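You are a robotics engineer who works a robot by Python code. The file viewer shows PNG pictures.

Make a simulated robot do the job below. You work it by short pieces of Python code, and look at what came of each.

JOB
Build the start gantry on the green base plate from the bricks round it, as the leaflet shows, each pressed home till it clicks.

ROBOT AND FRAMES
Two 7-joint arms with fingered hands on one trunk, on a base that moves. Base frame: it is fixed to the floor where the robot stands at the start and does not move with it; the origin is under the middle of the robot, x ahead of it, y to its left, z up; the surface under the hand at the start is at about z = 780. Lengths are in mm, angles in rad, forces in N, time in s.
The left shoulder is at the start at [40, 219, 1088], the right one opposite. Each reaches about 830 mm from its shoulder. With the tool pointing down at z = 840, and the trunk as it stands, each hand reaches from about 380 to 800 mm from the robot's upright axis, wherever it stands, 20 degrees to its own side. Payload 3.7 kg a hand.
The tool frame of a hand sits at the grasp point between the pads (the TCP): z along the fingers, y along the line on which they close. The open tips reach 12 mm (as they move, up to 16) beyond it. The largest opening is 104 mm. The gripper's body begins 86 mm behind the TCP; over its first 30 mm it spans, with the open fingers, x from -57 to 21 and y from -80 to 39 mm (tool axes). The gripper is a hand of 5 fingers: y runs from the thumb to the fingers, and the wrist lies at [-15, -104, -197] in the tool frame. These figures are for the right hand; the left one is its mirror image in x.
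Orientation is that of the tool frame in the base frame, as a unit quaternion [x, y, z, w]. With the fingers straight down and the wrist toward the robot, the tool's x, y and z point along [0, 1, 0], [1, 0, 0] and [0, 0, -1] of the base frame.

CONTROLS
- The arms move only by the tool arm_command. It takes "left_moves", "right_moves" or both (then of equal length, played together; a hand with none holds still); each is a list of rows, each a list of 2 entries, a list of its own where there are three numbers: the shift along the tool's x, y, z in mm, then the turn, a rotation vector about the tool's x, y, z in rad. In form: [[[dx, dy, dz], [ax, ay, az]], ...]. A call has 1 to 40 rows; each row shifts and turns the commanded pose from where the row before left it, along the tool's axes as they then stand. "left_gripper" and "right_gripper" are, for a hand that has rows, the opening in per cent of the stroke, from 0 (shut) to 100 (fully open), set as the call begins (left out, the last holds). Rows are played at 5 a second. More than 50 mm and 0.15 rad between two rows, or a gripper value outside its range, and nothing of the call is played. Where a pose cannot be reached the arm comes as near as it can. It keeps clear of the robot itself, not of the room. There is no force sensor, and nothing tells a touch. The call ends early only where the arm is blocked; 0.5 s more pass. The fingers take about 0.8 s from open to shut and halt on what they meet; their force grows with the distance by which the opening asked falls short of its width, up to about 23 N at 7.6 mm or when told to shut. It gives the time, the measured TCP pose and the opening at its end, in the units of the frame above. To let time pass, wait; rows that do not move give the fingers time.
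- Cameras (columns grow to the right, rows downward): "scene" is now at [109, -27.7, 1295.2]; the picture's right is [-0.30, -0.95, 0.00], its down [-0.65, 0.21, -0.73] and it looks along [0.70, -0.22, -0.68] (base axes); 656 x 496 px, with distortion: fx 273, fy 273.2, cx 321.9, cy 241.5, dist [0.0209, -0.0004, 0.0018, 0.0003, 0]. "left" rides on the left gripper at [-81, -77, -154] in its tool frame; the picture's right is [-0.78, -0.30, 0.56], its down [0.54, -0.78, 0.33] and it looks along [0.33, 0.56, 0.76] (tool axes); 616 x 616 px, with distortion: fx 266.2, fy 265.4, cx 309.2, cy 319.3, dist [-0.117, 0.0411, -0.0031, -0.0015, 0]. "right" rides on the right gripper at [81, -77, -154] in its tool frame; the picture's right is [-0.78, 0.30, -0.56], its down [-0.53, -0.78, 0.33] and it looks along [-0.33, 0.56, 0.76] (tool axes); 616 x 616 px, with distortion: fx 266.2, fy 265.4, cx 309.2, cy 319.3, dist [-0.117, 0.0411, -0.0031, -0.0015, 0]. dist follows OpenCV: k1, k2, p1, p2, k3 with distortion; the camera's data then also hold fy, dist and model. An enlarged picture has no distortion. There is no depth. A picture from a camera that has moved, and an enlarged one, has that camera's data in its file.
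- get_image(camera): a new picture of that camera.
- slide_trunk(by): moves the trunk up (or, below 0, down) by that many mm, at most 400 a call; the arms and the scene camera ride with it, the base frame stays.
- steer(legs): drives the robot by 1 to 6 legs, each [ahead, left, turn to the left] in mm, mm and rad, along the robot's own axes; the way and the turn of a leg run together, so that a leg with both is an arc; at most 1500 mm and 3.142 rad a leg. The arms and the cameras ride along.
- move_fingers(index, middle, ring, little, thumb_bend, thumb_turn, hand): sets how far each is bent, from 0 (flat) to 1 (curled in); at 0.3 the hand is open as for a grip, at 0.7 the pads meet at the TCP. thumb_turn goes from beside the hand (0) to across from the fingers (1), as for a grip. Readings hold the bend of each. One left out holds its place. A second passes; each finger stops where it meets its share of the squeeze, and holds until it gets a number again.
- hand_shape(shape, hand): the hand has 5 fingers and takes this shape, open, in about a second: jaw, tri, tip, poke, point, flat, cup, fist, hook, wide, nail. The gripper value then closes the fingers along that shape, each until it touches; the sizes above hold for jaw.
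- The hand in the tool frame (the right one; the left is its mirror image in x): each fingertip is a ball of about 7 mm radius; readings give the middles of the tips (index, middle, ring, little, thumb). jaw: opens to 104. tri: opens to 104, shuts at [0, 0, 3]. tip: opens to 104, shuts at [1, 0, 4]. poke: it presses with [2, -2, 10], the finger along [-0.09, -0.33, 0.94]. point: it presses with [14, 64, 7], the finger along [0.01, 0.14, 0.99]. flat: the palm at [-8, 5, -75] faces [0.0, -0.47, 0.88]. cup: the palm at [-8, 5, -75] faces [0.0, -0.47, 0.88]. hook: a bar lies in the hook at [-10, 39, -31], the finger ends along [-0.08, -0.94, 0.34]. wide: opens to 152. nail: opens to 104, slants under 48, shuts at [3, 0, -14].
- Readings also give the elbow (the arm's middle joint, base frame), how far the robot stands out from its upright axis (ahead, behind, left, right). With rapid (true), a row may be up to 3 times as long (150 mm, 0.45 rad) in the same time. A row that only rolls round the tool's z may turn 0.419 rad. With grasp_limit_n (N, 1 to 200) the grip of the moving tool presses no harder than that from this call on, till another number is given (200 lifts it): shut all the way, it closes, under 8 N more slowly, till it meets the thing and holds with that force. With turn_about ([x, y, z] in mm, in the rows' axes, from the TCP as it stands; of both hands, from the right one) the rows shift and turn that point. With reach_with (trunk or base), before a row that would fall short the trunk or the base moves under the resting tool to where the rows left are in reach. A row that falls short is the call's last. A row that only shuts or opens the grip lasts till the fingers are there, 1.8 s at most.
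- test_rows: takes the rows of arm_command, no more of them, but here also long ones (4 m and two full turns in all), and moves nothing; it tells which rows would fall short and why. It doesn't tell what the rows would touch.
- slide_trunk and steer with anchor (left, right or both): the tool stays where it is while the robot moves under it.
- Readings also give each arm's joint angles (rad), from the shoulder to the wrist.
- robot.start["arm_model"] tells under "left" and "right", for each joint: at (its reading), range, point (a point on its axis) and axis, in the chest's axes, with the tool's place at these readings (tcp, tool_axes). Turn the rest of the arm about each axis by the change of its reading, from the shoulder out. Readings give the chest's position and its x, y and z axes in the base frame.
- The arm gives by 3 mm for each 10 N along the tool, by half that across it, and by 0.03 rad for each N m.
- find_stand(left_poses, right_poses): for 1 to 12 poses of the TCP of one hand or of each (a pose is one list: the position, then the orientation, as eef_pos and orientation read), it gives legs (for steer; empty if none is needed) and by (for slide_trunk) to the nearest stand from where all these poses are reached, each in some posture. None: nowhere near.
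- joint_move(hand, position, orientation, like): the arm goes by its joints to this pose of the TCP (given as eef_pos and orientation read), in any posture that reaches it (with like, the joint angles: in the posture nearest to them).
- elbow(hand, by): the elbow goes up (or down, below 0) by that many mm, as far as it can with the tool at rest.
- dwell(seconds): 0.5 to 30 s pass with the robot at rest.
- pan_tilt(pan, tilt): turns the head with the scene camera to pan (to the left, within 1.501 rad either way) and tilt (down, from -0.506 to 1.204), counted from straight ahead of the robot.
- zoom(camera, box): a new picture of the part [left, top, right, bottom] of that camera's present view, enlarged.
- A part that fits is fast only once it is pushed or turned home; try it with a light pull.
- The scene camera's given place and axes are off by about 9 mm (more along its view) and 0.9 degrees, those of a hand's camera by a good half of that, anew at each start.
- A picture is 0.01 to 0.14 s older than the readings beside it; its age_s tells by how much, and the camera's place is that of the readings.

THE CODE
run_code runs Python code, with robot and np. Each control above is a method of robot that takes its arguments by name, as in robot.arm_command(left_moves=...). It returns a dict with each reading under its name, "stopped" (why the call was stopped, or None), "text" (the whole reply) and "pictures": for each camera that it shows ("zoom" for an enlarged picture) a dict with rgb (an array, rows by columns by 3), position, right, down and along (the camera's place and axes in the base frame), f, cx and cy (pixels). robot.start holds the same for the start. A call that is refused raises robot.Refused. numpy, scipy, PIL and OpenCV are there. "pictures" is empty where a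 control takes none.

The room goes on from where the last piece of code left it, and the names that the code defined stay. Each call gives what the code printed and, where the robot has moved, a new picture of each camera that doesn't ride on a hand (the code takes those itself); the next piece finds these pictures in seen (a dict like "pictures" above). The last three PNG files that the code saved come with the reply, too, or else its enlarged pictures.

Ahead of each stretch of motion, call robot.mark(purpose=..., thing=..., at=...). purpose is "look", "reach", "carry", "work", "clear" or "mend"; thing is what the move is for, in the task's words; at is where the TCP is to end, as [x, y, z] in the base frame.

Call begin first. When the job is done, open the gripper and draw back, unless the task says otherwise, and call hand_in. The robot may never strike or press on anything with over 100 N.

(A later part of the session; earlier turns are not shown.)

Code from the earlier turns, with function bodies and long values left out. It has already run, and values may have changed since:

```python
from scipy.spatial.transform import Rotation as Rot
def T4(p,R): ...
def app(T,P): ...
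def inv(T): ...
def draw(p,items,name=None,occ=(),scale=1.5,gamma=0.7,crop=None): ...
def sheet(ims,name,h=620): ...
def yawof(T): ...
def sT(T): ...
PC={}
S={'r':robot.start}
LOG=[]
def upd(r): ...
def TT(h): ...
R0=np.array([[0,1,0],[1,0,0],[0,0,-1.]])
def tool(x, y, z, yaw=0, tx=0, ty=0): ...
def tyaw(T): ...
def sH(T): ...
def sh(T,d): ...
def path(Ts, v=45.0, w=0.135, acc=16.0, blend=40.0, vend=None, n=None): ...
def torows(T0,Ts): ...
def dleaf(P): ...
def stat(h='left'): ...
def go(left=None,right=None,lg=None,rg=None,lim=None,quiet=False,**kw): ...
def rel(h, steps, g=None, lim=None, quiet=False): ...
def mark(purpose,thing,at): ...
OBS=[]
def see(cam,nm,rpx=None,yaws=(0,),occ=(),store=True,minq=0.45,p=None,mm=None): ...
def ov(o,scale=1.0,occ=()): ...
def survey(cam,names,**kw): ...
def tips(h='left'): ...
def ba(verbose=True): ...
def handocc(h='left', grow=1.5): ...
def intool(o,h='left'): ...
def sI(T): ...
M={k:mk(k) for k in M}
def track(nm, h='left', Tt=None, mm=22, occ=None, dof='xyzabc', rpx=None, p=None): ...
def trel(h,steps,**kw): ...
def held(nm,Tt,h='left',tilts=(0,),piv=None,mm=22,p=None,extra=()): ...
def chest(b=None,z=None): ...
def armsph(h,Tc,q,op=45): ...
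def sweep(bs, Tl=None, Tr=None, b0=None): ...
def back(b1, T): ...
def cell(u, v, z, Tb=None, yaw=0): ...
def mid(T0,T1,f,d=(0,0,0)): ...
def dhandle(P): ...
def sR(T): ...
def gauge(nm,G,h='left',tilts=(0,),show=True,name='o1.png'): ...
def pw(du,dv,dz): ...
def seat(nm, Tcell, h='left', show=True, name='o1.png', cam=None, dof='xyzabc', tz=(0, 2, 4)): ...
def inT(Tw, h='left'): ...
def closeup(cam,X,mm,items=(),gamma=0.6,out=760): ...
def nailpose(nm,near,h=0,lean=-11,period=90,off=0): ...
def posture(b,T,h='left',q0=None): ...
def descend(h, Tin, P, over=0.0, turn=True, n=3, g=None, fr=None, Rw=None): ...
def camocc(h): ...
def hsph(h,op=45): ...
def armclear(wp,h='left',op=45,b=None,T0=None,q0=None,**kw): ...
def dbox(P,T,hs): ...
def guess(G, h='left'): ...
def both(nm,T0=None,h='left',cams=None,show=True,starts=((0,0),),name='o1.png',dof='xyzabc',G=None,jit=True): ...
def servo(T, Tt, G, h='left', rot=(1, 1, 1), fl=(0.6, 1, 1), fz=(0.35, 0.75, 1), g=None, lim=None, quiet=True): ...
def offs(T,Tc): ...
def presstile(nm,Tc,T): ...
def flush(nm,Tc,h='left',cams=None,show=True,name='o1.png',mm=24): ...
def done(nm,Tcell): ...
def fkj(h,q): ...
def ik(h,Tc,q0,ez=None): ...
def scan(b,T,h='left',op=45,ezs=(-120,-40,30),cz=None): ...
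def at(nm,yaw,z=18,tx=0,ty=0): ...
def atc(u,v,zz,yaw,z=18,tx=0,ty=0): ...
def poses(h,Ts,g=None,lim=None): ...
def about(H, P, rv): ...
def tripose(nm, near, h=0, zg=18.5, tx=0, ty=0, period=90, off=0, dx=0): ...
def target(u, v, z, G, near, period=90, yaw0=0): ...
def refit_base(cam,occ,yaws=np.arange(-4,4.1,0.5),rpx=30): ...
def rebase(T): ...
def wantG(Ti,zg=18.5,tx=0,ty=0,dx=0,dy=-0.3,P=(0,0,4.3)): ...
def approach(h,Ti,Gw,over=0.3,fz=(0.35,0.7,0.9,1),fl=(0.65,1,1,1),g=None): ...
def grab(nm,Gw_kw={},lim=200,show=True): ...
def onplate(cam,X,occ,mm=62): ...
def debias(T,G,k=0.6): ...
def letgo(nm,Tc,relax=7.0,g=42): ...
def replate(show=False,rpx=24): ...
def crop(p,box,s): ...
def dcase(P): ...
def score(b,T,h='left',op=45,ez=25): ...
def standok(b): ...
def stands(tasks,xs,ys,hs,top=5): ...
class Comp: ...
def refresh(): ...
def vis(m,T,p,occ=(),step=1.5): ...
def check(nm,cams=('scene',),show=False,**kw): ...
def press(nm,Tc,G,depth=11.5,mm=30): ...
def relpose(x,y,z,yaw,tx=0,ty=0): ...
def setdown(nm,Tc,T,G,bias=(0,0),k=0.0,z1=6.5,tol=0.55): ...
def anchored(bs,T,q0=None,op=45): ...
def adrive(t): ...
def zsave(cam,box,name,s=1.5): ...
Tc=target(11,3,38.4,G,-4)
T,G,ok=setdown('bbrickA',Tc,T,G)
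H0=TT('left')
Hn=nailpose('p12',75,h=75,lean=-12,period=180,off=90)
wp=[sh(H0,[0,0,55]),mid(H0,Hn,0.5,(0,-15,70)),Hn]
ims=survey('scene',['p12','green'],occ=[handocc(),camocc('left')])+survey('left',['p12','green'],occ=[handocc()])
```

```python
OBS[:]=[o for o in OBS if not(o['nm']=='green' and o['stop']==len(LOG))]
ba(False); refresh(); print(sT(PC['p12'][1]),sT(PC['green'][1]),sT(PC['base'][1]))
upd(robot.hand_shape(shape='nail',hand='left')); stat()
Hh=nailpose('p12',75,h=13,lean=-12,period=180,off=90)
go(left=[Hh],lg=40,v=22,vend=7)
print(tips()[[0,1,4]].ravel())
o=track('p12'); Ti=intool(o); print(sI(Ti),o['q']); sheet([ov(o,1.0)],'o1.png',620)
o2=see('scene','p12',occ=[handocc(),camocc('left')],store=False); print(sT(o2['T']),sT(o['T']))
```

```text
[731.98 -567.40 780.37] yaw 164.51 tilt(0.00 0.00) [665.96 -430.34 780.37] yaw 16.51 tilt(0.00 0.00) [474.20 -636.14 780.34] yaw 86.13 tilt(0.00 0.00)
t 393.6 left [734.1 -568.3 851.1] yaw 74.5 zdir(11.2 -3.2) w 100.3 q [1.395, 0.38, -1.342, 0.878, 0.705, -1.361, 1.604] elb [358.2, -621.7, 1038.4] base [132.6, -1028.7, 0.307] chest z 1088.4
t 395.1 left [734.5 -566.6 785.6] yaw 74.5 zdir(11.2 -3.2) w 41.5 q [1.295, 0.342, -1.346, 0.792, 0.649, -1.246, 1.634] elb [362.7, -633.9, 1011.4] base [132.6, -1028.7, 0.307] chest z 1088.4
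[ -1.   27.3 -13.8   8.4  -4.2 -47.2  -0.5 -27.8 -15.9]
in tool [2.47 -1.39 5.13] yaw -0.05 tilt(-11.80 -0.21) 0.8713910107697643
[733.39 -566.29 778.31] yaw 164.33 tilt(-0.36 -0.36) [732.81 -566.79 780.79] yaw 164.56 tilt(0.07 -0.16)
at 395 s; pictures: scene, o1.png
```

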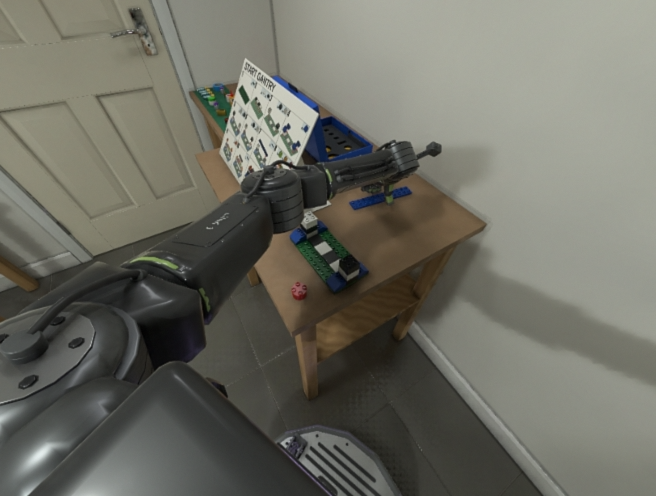

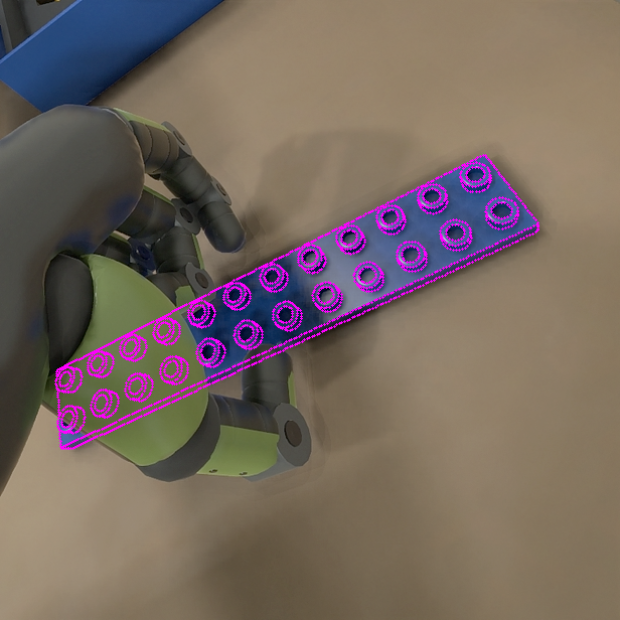

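```python
nrm=Ti[:3,2]; P=np.array([-1.8,-0.8,-14.7])-8.2*nrm
descend('left',Ti,P)
o=held('p12',T4(P,Ti[:3,:3])); Ti2=intool(o); t=tips(); print(sI(Ti2),o['q'],'tip heights',(t[[0,4]]-Ti2[:3,3])@Ti2[:3,2],t[[0,4]].ravel())
sheet([ov(o,1.0)],'o1.png',620)
```

```text
t 396.4 left [734.5 -567.8 775.8] yaw 74.5 zdir(11.2 -3.2) w 41.3 q [1.278, 0.332, -1.346, 0.777, 0.639, -1.227, 1.642] elb [356.8, -639.2, 1002.4] base [132.6, -1028.7, 0.307] chest z 1088.4
in tool [0.43 0.01 -6.44] yaw -0.02 tilt(-11.70 -0.24) 0.879965398642561 tip heights [7.54 9.57] [ -1.3  27.8 -13.9  -0.5 -27.8 -15.9]
at 396 s; pictures: scene, o1.png
```

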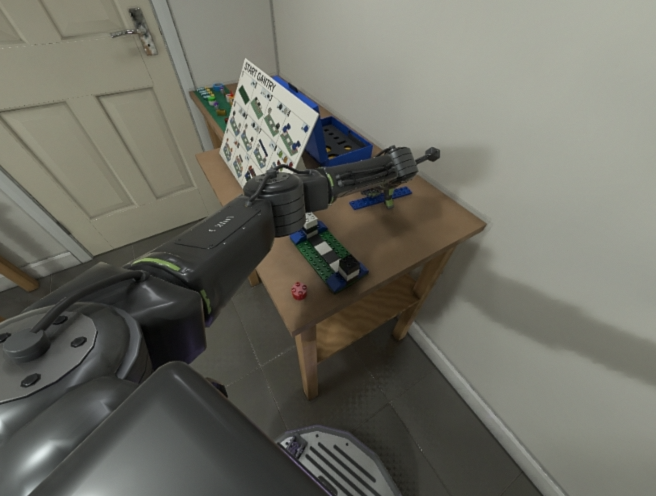

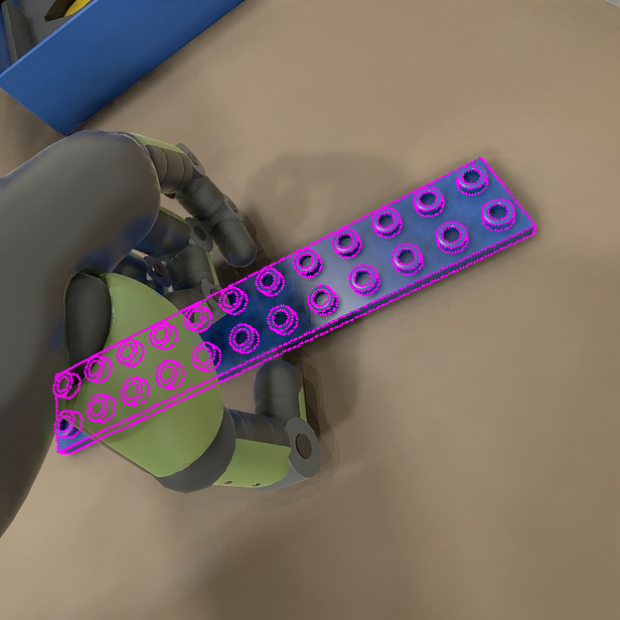

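```python
rel('left',[[0,0,-1.0],[0,0,0],[0,0,0],[0,0,0],[0,0,0],[0,0,0]],g=0,lim=5)
o=held('p12',Ti2); G=intool(o); t=tips(); print(sI(G),o['q'],'tip heights',(t[[0,4]]-G[:3,3])@G[:3,2],t[[0,4]].ravel())
sheet([ov(o,1.0)],'o1.png',620)
```

```text
t 398.1 left [734.5 -567.8 775.6] yaw 74.5 zdir(11.2 -3.2) w 26.5 q [1.278, 0.33, -1.346, 0.771, 0.639, -1.223, 1.641] elb [359.9, -637.2, 1001.0] base [132.6, -1028.7, 0.307] chest z 1088.4
in tool [0.46 -0.90 -6.46] yaw 0.38 tilt(-11.81 -0.19) 0.8487634684298477 tip heights [7.25 9.11] [ -2.1  19.7 -13.4  -1.9 -22.2 -15.2]
at 398 s; pictures: scene, o1.png
```

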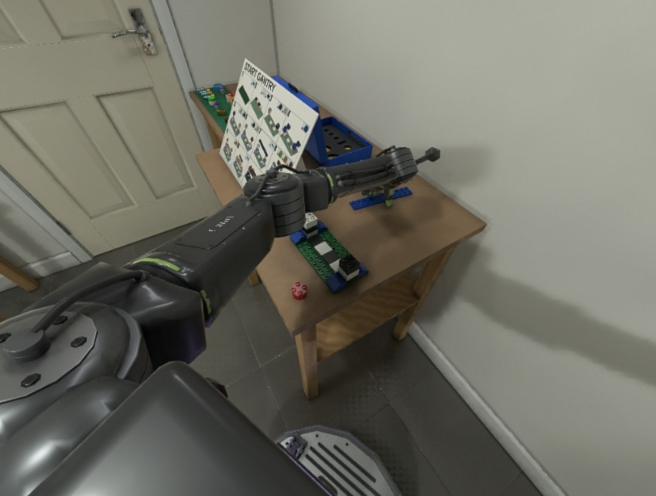

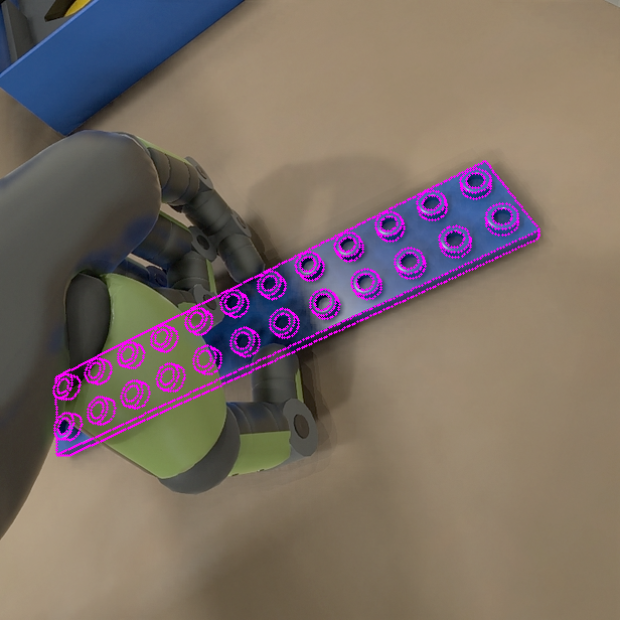

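```python
Tc=target(6,3,57.6,G,-4,period=180)
mark('carry','long blue plate',Tc@inv(G))
rel('left',[[0,0,4],[0,0,7],[0,0,8],[0,0,6]],lim=5)
o=held('p12',G,tilts=(0,-3,3,-6,6),piv=[-2,-1,-10]); G1=intool(o); t=tips(); print(sI(G1),o['q'],'tip heights',(t[[0,4]]-G1[:3,3])@G1[:3,2],t[[0,4]].ravel()); print(sT(o['T']))
sheet([ov(o,1.0)],'o1.png',620)
```

```text
t 399.5 left [732.9 -566.9 799.3] yaw 74.5 zdir(11.2 -3.2) w 25.8 q [1.328, 0.363, -1.375, 0.834, 0.684, -1.274, 1.646] elb [358.3, -629.1, 1017.7] base [132.6, -1028.7, 0.307] chest z 1087.2
in tool [0.14 -0.96 -5.75] yaw -1.98 tilt(-14.91 0.29) 0.8329965490147347 tip heights [8.08 9.14] [ -2.1  19.7 -13.4  -2.9 -21.6 -14.5]
[730.89 -568.63 804.66] yaw 166.40 tilt(3.24 -0.44)
at 399 s; pictures: scene, o1.png
```

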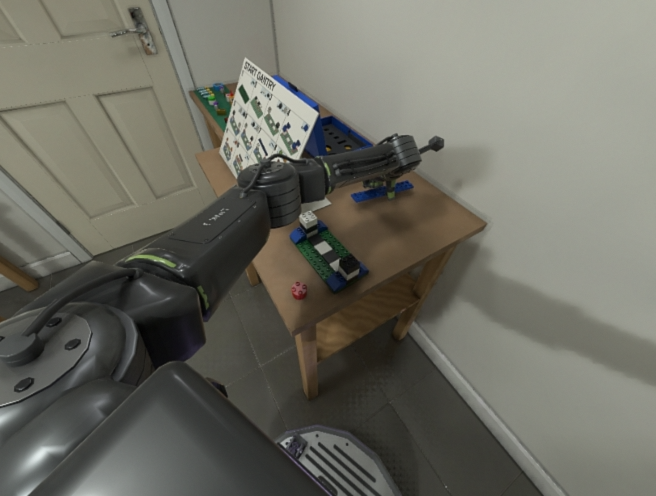

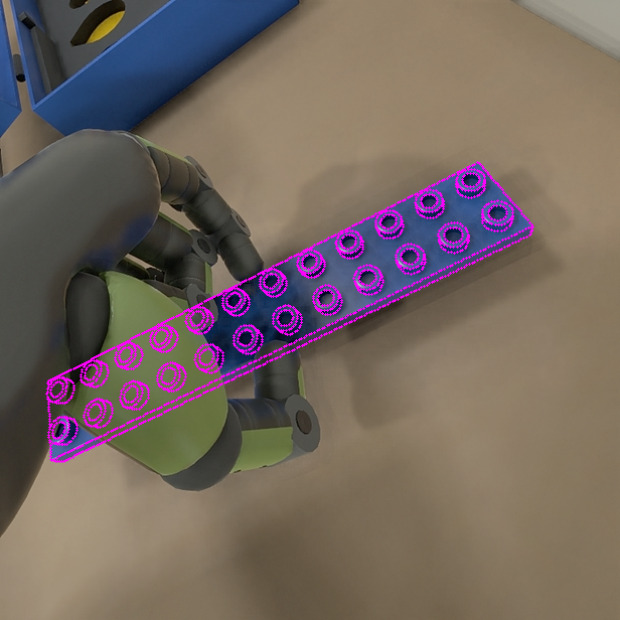

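```python
G=G1; H0=TT('left'); Tc=target(6,3,57.6,G,-4,period=180); Hp=sh(Tc,pw(0,0,30))@inv(G); print(sH(Hp))
Hm=mid(H0,Hp,0.6); Hm[:3,3]=[570,-648,Hp[2,3]+22]
wp=[sh(H0,[-12,-8,50]),Hm,Hp]; kw=dict(v=28,w=0.1,acc=8,vend=6,blend=45); armclear(wp,**kw)
E=np.array([[96,16,0],[96,-16,0],[-96,16,0],[-96,-16,0]])
for T in path([H0]+wp,**kw):
    W=app(T@G,E); print(np.round(T[:3,3]),round(tyaw(T)),'leaf %.0f'%dleaf(W).min(),'maxy %.0f'%W[:,1].max(),'zmin %.0f'%W[:,2].min(),'xmin %.0f'%W[:,0].min())
```

```text
[475.0 -637.9 868.8] yaw -5.8 zdir(-1.2 -14.9)
{'hand leaf': (63, 16, 7), 'arm leaf': (83, 4, 4)} ik err 0.0 end elbow [  91.95 -491.58 1062.92] q [ 1.22  1.35 -1.28  1.98  1.58 -0.86  0.26]
[ 731. -568.  807.] 75 leaf 186 maxy -531 zmin 806 xmin 633
[ 728. -570.  821.] 75 leaf 176 maxy -533 zmin 821 xmin 629
[ 721. -574.  840.] 74 leaf 163 maxy -536 zmin 840 xmin 623
[ 708. -581.  852.] 70 leaf 148 maxy -537 zmin 853 xmin 610
[ 691. -589.  857.] 65 leaf 136 maxy -537 zmin 858 xmin 595
[ 675. -597.  862.] 60 leaf 125 maxy -538 zmin 863 xmin 581
[ 658. -606.  867.] 54 leaf 114 maxy -539 zmin 868 xmin 567
[ 641. -614.  871.] 49 leaf 105 maxy -540 zmin 873 xmin 555
[ 624. -622.  876.] 44 leaf 97 maxy -543 zmin 878 xmin 543
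[ 607. -630.  881.] 38 leaf 90 maxy -546 zmin 883 xmin 531
[ 590. -638.  885.] 33 leaf 85 maxy -549 zmin 888 xmin 521
[ 574. -643.  887.] 27 leaf 80 maxy -551 zmin 890 xmin 511
[ 557. -645.  887.] 22 leaf 75 maxy -550 zmin 890 xmin 502
[ 541. -645.  884.] 17 leaf 69 maxy -548 zmin 888 xmin 494
[ 525. -643.  880.] 11 leaf 63 maxy -545 zmin 885 xmin 487
[ 509. -642.  877.] 6 leaf 58 maxy -543 zmin 882 xmin 479
[ 496. -640.  874.] 1 leaf 54 maxy -542 zmin 879 xmin 473
[ 485. -639.  871.] -2 leaf 52 maxy -541 zmin 877 xmin 468
[ 478. -638.  870.] -5 leaf 50 maxy -540 zmin 875 xmin 457
[ 475. -638.  869.] -6 leaf 50 maxy -539 zmin 874 xmin 452
at 399 s; pictures: none, as the robot has not moved
```

```python
go(left=wp,lim=5,**kw)
o=held('p12',G,tilts=(0,-3,3,-6,6,-10),piv=[-2,-1,-10]); G=intool(o); t=tips(); print(sI(G),o['q'],'tip heights',(t[[0,4]]-G[:3,3])@G[:3,2],t[[0,4]].ravel())
T,R,G,ps=both('p12',G=G); print(offs(T,Tc),S['q'])
```

```text
t 404.1 left [475.3 -637.9 867.9] yaw -5.8 zdir(-1.2 -14.8) w 25.6 q [1.155, 1.354, -1.22, 1.988, 1.567, -0.866, 0.26] elb [91.8, -489.5, 1058.6] base [132.6, -1028.7, 0.307] chest z 1089.3
in tool [0.60 -0.87 -4.96] yaw -0.80 tilt(-17.58 -0.83) 0.8363901877521752 tip heights [ 8.56 10.23] [ -2.1  19.7 -13.4  -1.9 -21.3 -14.6]
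p12 u 96.96 v 46.26 z 85.53 yaw -1.09 tilt(-2.88 0.69) q 0.79 [0.76, 0.85] | in tool [0.55 -0.98 -5.45] yaw -0.71 tilt(-17.41 0.03)
(array([-0.96,  1.74, 27.93]), array([-0.67, -2.88, -1.11])) 0.7922044364233861
at 404 s; pictures: scene, o1.png
```

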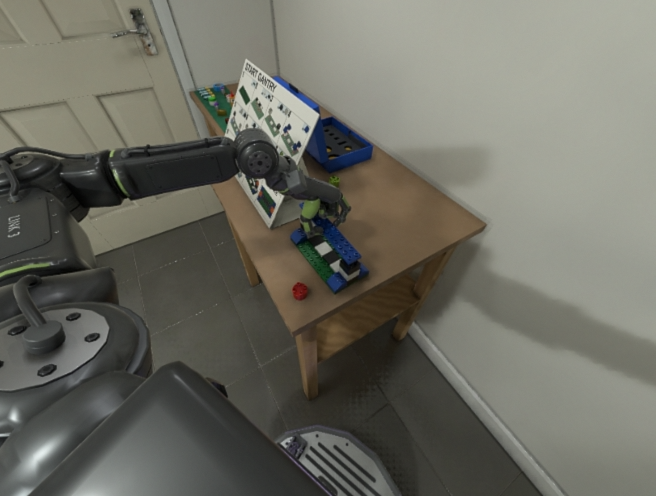

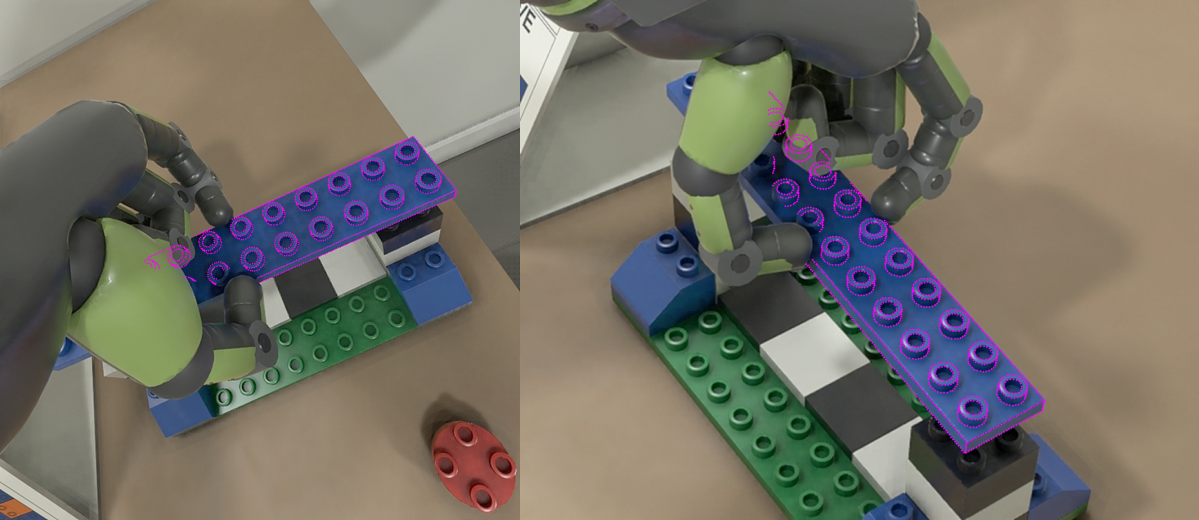

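```python
servo(T,sh(Tc,pw(0,0,8.5)),G,fl=(0.5,0.9,1,1),fz=(0.25,0.6,0.88,1),lim=5)
T,R,G,ps=both('p12',G=G); print(offs(T,Tc),S['q'])
def ends(T,Tc,L=80): D=inv(Tc)@T; return np.round(app(D,[[L,0,0],[-L,0,0]])-np.array([[L,0,0],[-L,0,0]]),2)
print(ends(T,Tc))
```

```text
p12 u 96.02 v 48.14 z 65.55 yaw 0.17 tilt(-0.43 0.48) q 0.82 [0.77, 0.84] | in tool [0.58 -0.97 -5.33] yaw -0.77 tilt(-17.81 -0.11)
(array([-0.02, -0.14,  7.95]), array([-0.48, -0.43,  0.17])) 0.82235354839817
[[-0.02  0.1   8.54]
 [-0.02 -0.37  7.35]]
at 405 s; pictures: scene, o1.png
```

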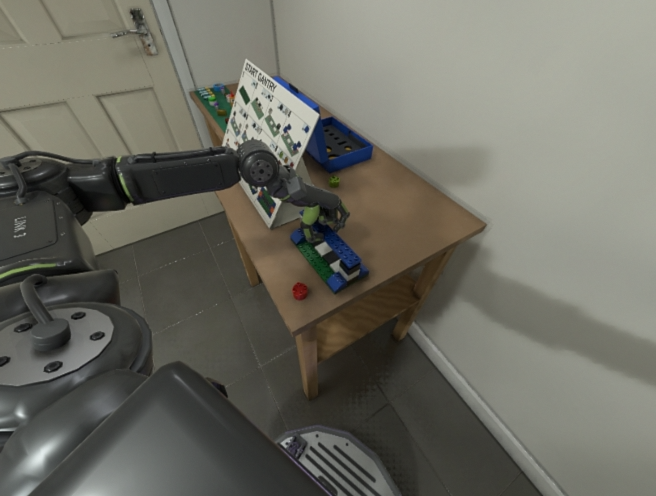

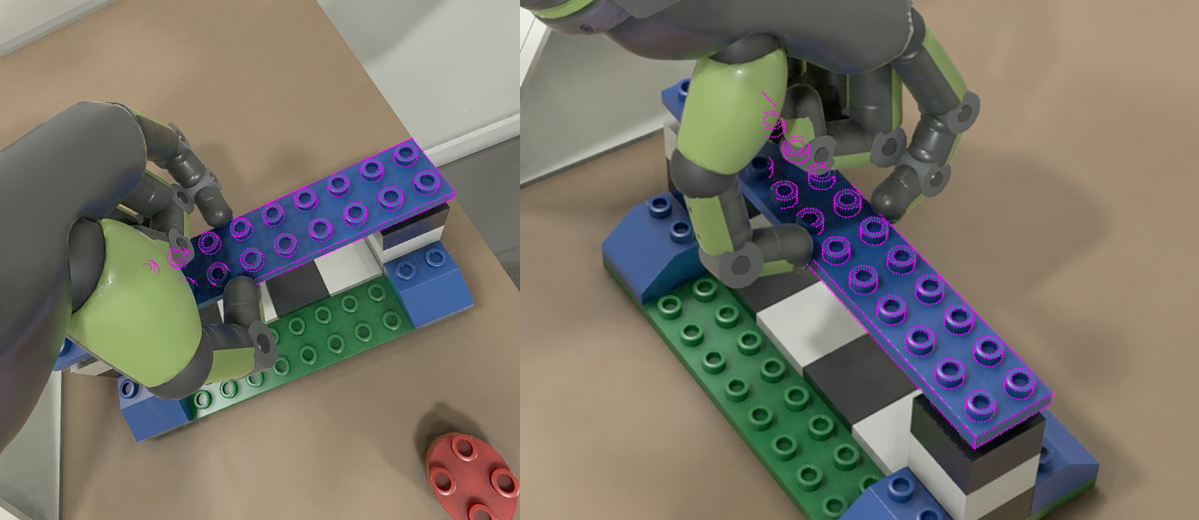

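```python
servo(T,sh(Tc,pw(0,0,2.7)),G,rot=(0.5,1,0.8),fl=(0.85,1,1,1),fz=(0.1,0.4,0.75,1),lim=5)
T,R,G,ps=both('p12',G=G); print(offs(T,Tc),S['q']); print(ends(T,Tc)); t=tips(); print('tip heights',(t[[0,4]]-G[:3,3])@G[:3,2],t[[0,4]].ravel()); stat()
```

```text
p12 u 96.01 v 47.84 z 61.35 yaw -0.00 tilt(0.03 0.59) q 0.83 [0.79, 0.85] | in tool [0.63 -1.06 -5.34] yaw -0.65 tilt(-17.85 -0.57)
(array([-0.01,  0.16,  3.75]), array([-0.59,  0.03, -0.  ])) 0.8341421064420688
[[-0.01  0.16  3.7 ]
 [-0.01  0.17  3.8 ]]
tip heights [8.36 9.79] [ -1.7  20.  -13.6  -1.9 -21.3 -14.6]
t 406.5 left [476.3 -637.5 843.7] yaw -4.5 zdir(-1.6 -17.7) w 25.7 q [1.1, 1.34, -1.239, 1.939, 1.602, -0.801, 0.232] elb [95.0, -492.8, 1054.0] base [132.6, -1028.7, 0.307] chest z 1089.3
at 406 s; pictures: scene, o1.png
```

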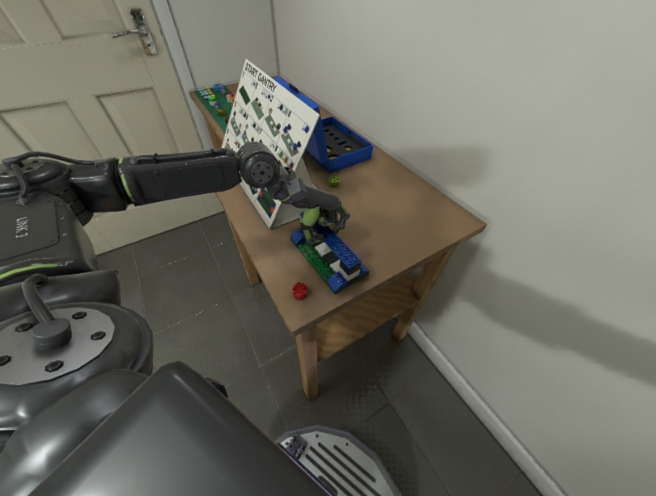

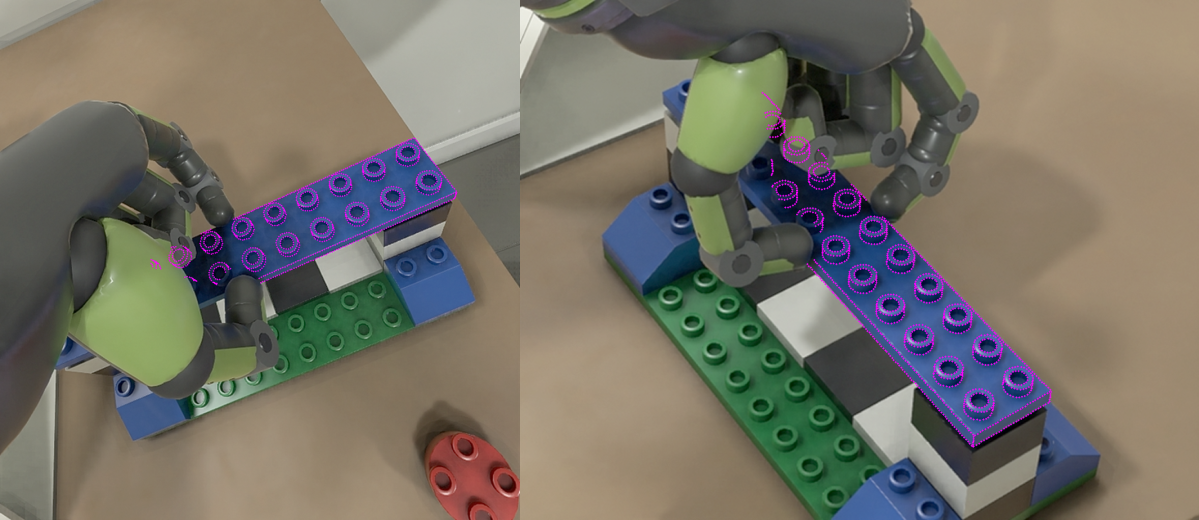

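```python
dW=(TT('left')@G)[:3,3]-T[:3,3]; print('arm world - plate world',dW)
PT=np.array([-3.6,-2.0,-15.6])
def pokepose(u,v,z,yaw=None,ty=0,tx=0):
    H=tool(0,0,0,np.degrees(yawof(PC['base'][1]))-90 if yaw is None else yaw,tx,ty); H[:3,3]=cell(u,v,z)[:3,3]+dW-H[:3,:3]@PT; return H
HR=pokepose(11,3,57.6+30,ty=-8); HL=pokepose(1,3,57.6+30,ty=4); print(sH(HR),sH(HL))
mark('work','long blue plate',sh(HR,[0,0,-13]))
rel('left',[[0,0,0],[0,0,0.8],[0,0,7],[0,0,9.5]],g=37)
T,R,_,ps=both('p12',T); print(ends(T,Tc)); armclear([HR,HL],op=0)
```

```text
arm world - plate world [1.41 0.96 0.49]
[472.3 -713.7 858.9] yaw -3.9 zdir(-0.5 -8.0) [483.3 -550.8 859.5] yaw -3.9 zdir(0.3 4.0)
t 408.4 left [476.8 -637.5 860.6] yaw -4.6 zdir(-1.8 -17.9) w 40.0 q [1.127, 1.347, -1.215, 1.951, 1.618, -0.845, 0.246] elb [92.5, -490.2, 1058.0] base [132.6, -1028.7, 0.307] chest z 1089.3
p12 u 96.17 v 47.85 z 61.48 yaw -0.05 tilt(0.06 0.47) q 0.84 [0.77, 0.84] | in tool [5.99 -0.97 10.34] yaw -0.61 tilt(-17.53 -0.83)
[[-0.17  0.08  3.8 ]
 [-0.17  0.21  3.96]]
{'hand leaf': (6, 7, 18)} ik err 0.0 end elbow [  90.24 -491.69 1064.5 ] q [ 1.2   1.35 -1.26  1.92  1.28 -0.93  0.22]
at 408 s; pictures: scene, o1.png
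```

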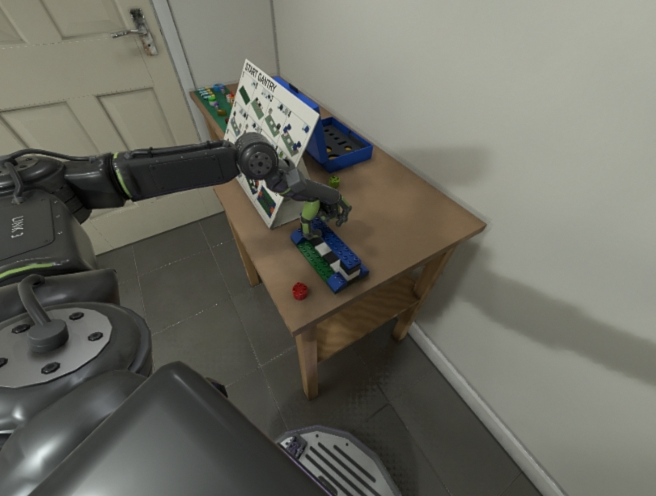

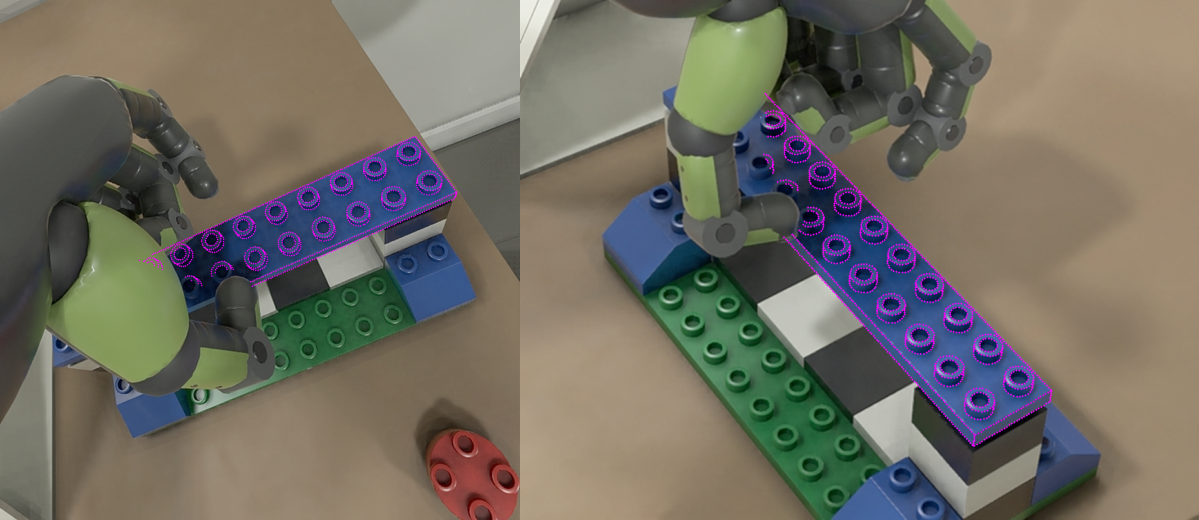

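```python
go(left=[sh(mid(TT('left'),HR,0.5),[0,0,3]),HR],lg=0,lim=200,v=22,acc=9,vend=7)
T,R,Gt,ps=both('p12',T); print(ends(T,Tc)); t=tips(); print('tips in plate',app(inv(Gt),t[[0,4]]),t[[0,4]].ravel())
```

```text
t 410.1 left [471.4 -714.3 858.6] yaw -3.9 zdir(-0.4 -8.0) w 0.4 q [1.218, 1.227, -1.307, 2.244, 1.117, -0.998, 0.763] elb [129.9, -491.2, 1049.8] base [132.6, -1028.7, 0.307] chest z 1087.1
p12 u 95.78 v 48.28 z 60.86 yaw 0.09 tilt(-0.03 0.38) q 0.82 [0.77, 0.87] | in tool [79.87 -1.29 -0.54] yaw -0.12 tilt(-8.08 -0.41)
[[ 0.22 -0.15  3.3 ]
 [ 0.22 -0.41  3.22]]
tips in plate [[-81.11  -4.71  25.31]
 [-79.09  10.08  25.94]] [ -4.    3.4 -14.2  -2.1 -11.4 -15. ]
at 410 s; pictures: scene, o1.png
```

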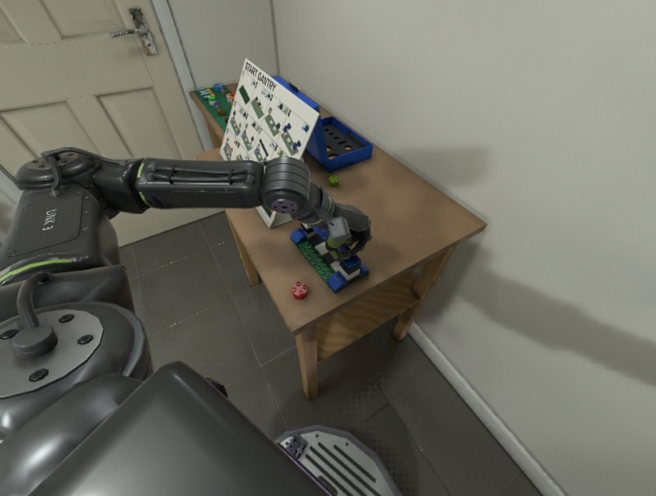

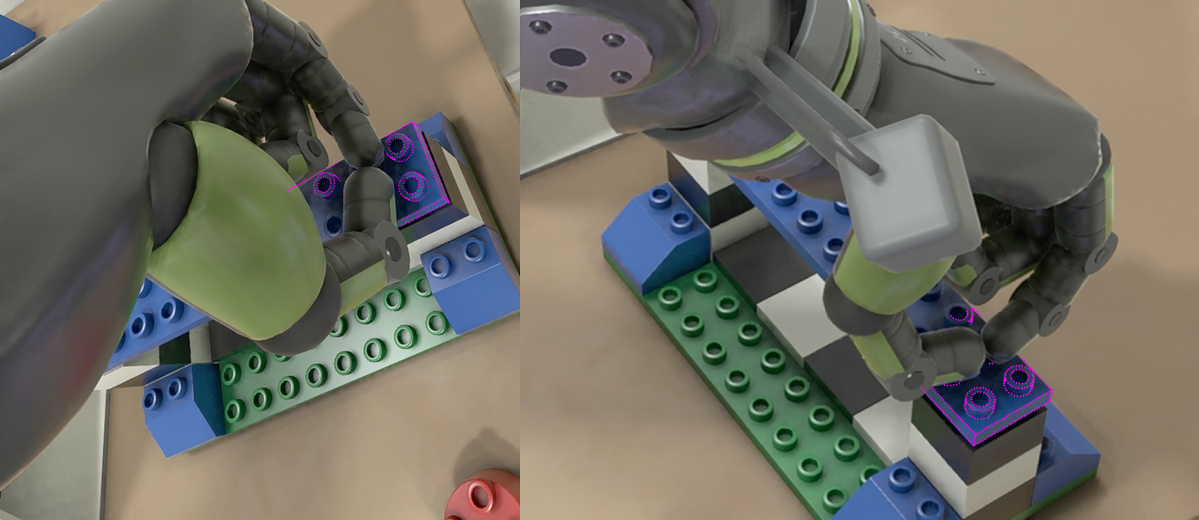

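```python
z0=TT('left')[2,3]
rel('left',[pw(-0.4,1.6,-4),pw(-0.2,0.8,-4.5),[0,0,-4],[0,0,-4],[0,0,-4],[0,0,-3.5],[0,0,0]],g=0,lim=200)
print('went down',z0-TT('left')[2,3])
T,R,Gt,ps=both('p12',sh(Tc,[0,0,1.5]),starts=((0,0),(-1.5,0),(0,1.2),(0,-1.2))); print(ends(T,Tc)); t=tips(); print('tips in plate',app(inv(Gt),t[[0,4]]),t[[0,4]].ravel())
```

```text
t 412.0 left [475.4 -713.4 846.0] yaw -4.0 zdir(0.4 -7.8) w 0.1 q [1.183, 1.216, -1.318, 2.224, 1.072, -0.962, 0.763] elb [131.3, -495.9, 1044.1] base [132.5, -1028.7, 0.307] chest z 1088.5
went down 12.600000000000023
p12 u 96.05 v 47.21 z 61.21 yaw 0.51 tilt(-2.15 -0.56) q 0.82 [0.81, 0.87] | in tool [77.26 -5.61 -12.68] yaw -0.61 tilt(-9.89 1.25)
[[-0.11  1.5   6.62]
 [ 0.01  0.09  0.6 ]]
tips in plate [[-80.77  -7.59  16.89]
 [-77.2    2.06  16.17]] [ -5.1   3.2 -15.2  -1.6  -6.5 -15.3]
at 412 s; pictures: scene, o1.png
```

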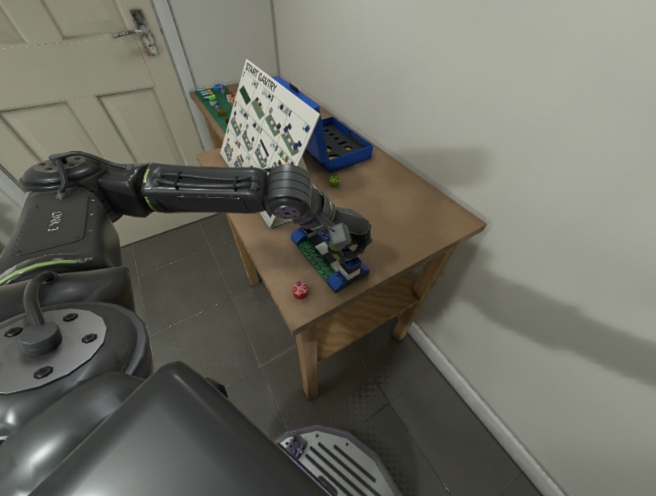

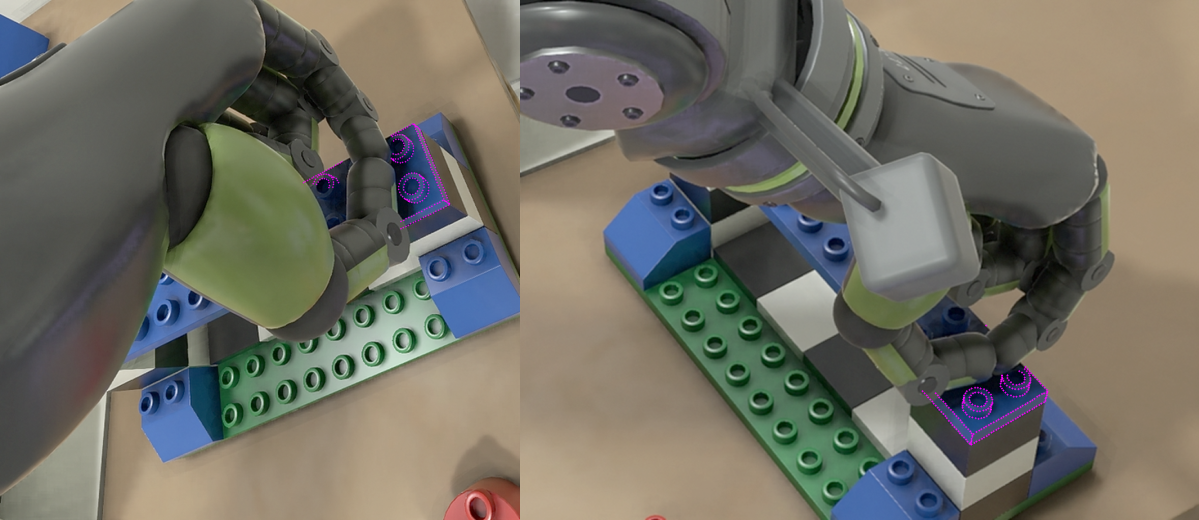

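```python
p=ps[0]
a=draw(p,[(M['p12'],T)],scale=1.4); b=draw(p,[(M['p12'],Tc)],scale=1.4); sheet([a,b],'o1.png',800)
X=app(Tc,[-80,0,0]); sheet([closeup('left',X,22,out=600),closeup('scene',X,22,out=600)],'o2.png',600)
```

```text
at 412 s; pictures: o1.png, o2.png
```

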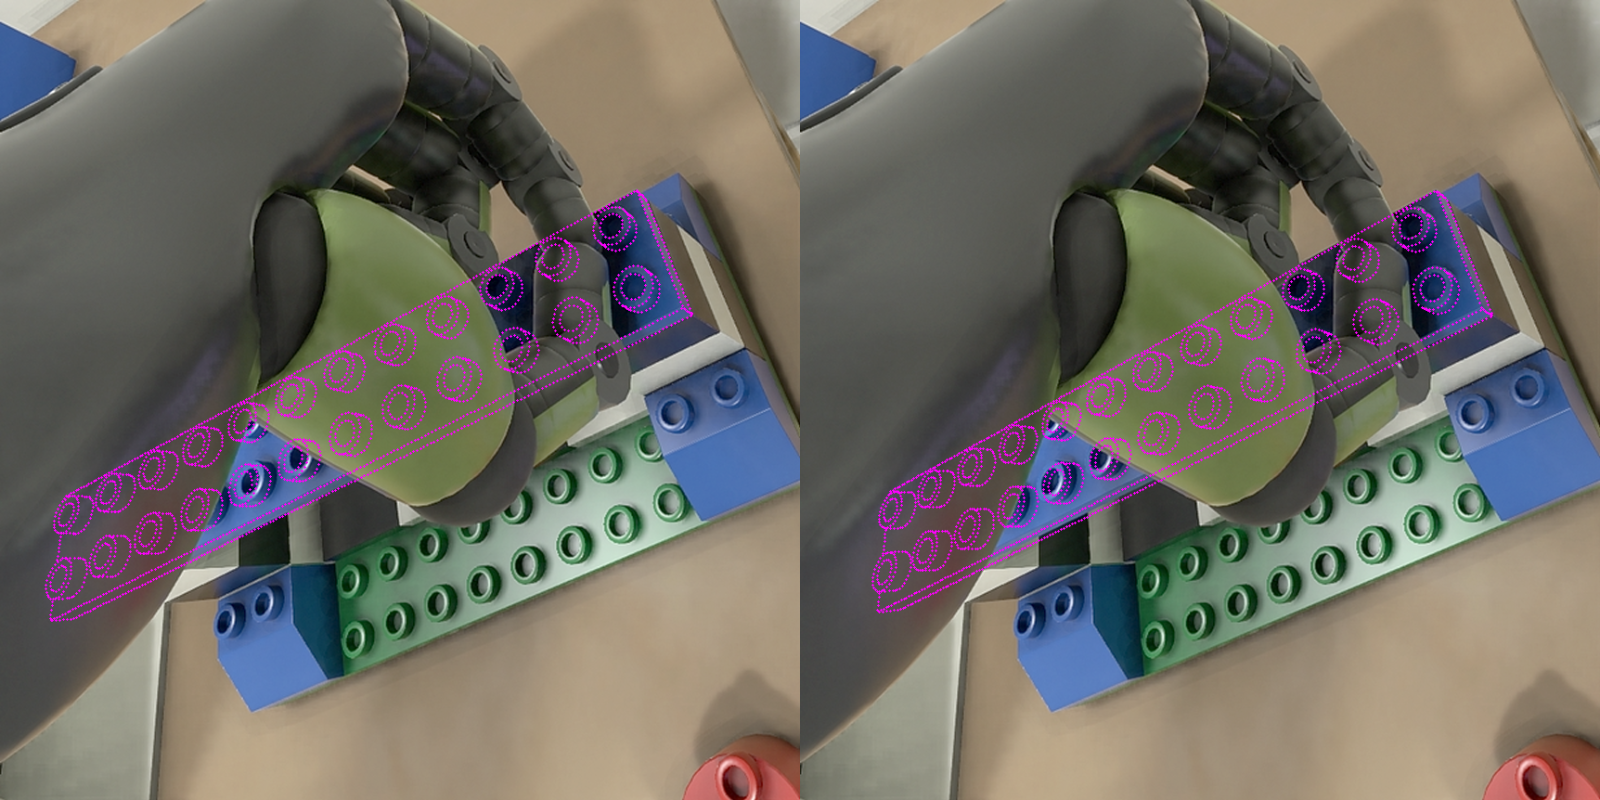

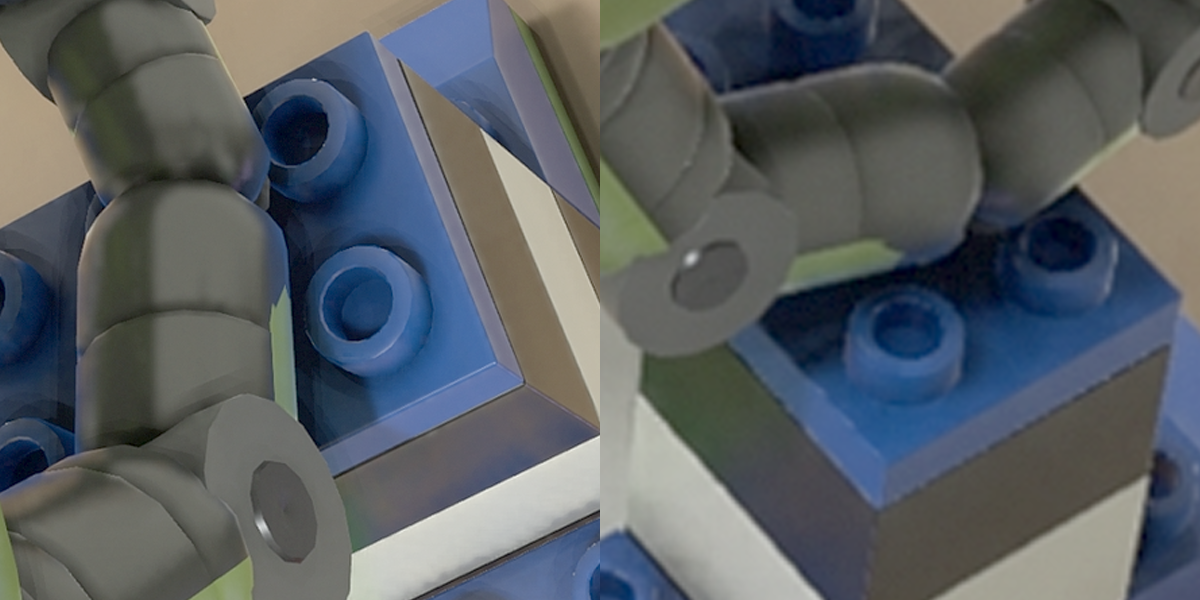

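```python
def goc(Tcmd,wps,g=None,lim=None,**kw):
    # like go, from a commanded pose that differs from the measured one (after a press)
    a={'left_moves':torows(Tcmd,path([Tcmd]+list(wps),**kw))}
    if g is not None: a['left_gripper']=g
    if lim is not None: a['grasp_limit_n']=lim
    upd(robot.arm_command(**a)); stat()
def logT(i): r=LOG[i]; return T4(r['left_eef_pos'],Rot.from_quat(r['left_orientation']).as_matrix())
Tcmd=sh(logT(-2),pw(-0.6,2.4,-24)); print(sH(Tcmd))
HL=pokepose(1.1,3,57.6+31,ty=8); wp=[sh(Tcmd,[0,0,30]),sh(mid(HR,HL,0.85),[0,0,6]),HL]; armclear(wp+[sh(HL,[0,0,-14])],op=0)
mark('work','long blue plate',sh(HL,[0,0,-13]))
goc(Tcmd,wp,g=0,v=30,acc=12,vend=7,blend=12)
T,R,Gt,ps=both('p12',sh(Tc,[0,0,2]),starts=((0,0),(0,1.2),(0,-1.2))); print(ends(T,Tc)); t=tips(); print('tips in plate',app(inv(Gt),t[[0,4]]),t[[0,4]].ravel())
```

```text
[473.8 -713.9 834.6] yaw -3.9 zdir(-0.4 -8.0)
{'hand leaf': (14, 5, 18), 'arm leaf': (119, 6, 6)} ik err 0.0 end elbow [  92.75 -491.6  1063.59] q [ 1.22  1.35 -1.33  1.95  1.16 -0.92  0.29]
t 414.2 left [484.9 -549.1 859.5] yaw -4.1 zdir(0.4 7.9) w 0.1 q [1.279, 1.356, -1.335, 1.958, 1.201, -0.951, 0.267] elb [96.1, -488.3, 1067.2] base [132.6, -1028.7, 0.307] chest z 1087.0
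p12 u 95.96 v 48.07 z 59.44 yaw -0.02 tilt(-1.10 0.15) q 0.89 [0.83, 0.88] | in tool [-87.60 -2.88 1.62] yaw -0.21 tilt(6.81 -0.18)
[[ 0.03 -0.09  3.37]
 [ 0.06 -0.05  0.3 ]]
tips in plate [[79.9  -5.55 25.68]
 [82.77  2.74 26.35]] [ -5.2   2.3 -14.4  -2.3  -6.  -14.7]
at 414 s; pictures: scene, o1.png
```

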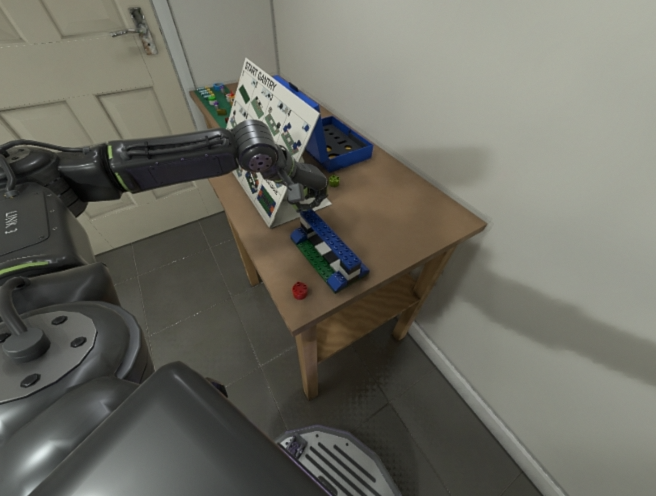

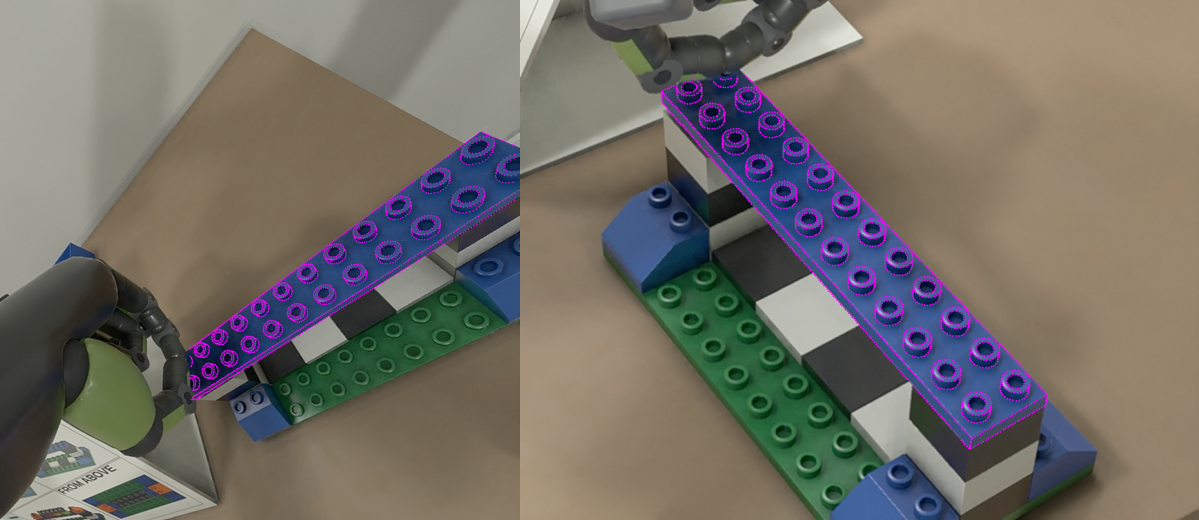

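```python
H1=TT('left'); z0=H1[2,3]
rel('left',[pw(1.6,-1.0,-4),pw(0.8,-0.6,-5),[0,0,-4],[0,0,-4],[0,0,-4],[0,0,-3.5],[0,0,0]],g=0,lim=200); Tcmd=sh(H1,pw(2.4,-1.6,-24.5))
print('went down',z0-TT('left')[2,3])
T,R,Gt,ps=both('p12',sh(Tc,[0,0,0.3]),starts=((0,0),(1.5,1.1),(1.5,-1.1))); print(ends(T,Tc)); t=tips(); print('tips in plate',app(inv(Gt),t[[0,4]]),t[[0,4]].ravel())
```

```text
t 415.7 left [484.5 -552.3 848.1] yaw -4.1 zdir(1.6 7.9) w 0.1 q [1.239, 1.358, -1.344, 1.963, 1.154, -0.897, 0.297] elb [92.1, -491.5, 1066.1] base [132.6, -1028.6, 0.307] chest z 1087.2
went down 11.399999999999977
p12 u 95.97 v 48.13 z 57.86 yaw 0.01 tilt(0.05 -1.44) q 0.89 [0.85, 0.87] | in tool [-83.14 -2.51 -8.78] yaw -0.19 tilt(7.98 2.59)
[[ 0.03 -0.12  0.19]
 [ 0.03 -0.14  0.34]]
tips in plate [[76.36 -4.7  16.75]
 [79.38  4.59 18.77]] [ -5.2   2.7 -14.5  -1.9  -6.5 -16.5]
at 416 s; pictures: scene, o1.png
```

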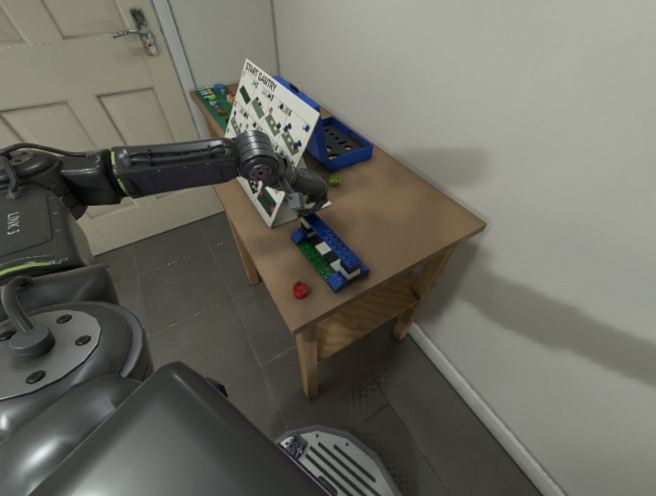

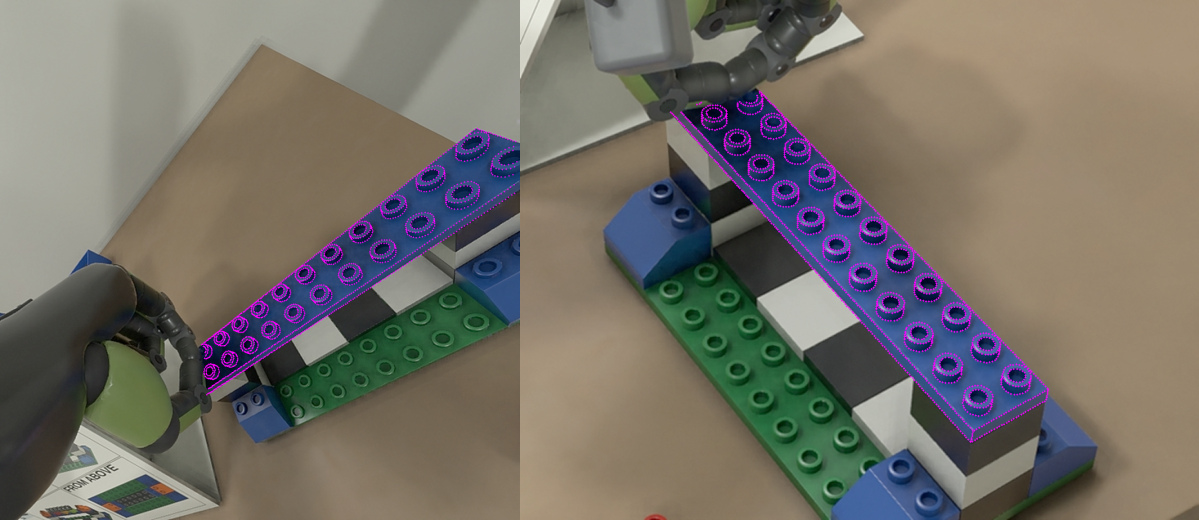

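```python
print(offs(T,Tc))
def corners(T,Tc,L=80): D=inv(Tc)@T; P=np.array([[L,16,0],[L,-16,0],[-L,16,0],[-L,-16,0]]); return dict(zip(['L front','L back','R front','R back'] if (inv(PC['base'][1])@Tc)[0,0]>0 else ['R back','R front','L back','L front'],np.round(app(D,P)[:,2],2)))
print(corners(T,Tc))
sheet([closeup('scene',app(Tc,[-80,0,0]),22,out=600),closeup('scene',app(Tc,[80,0,0]),22,out=600),closeup('left',app(Tc,[70,0,0]),24,out=600)],'o2.png',600)
```

```text
(array([ 0.03, -0.13,  0.26]), array([1.44, 0.05, 0.01]))
{'L front': np.float64(0.59), 'L back': np.float64(-0.21), 'R front': np.float64(0.74), 'R back': np.float64(-0.06)}
at 416 s; pictures: o2.png
```

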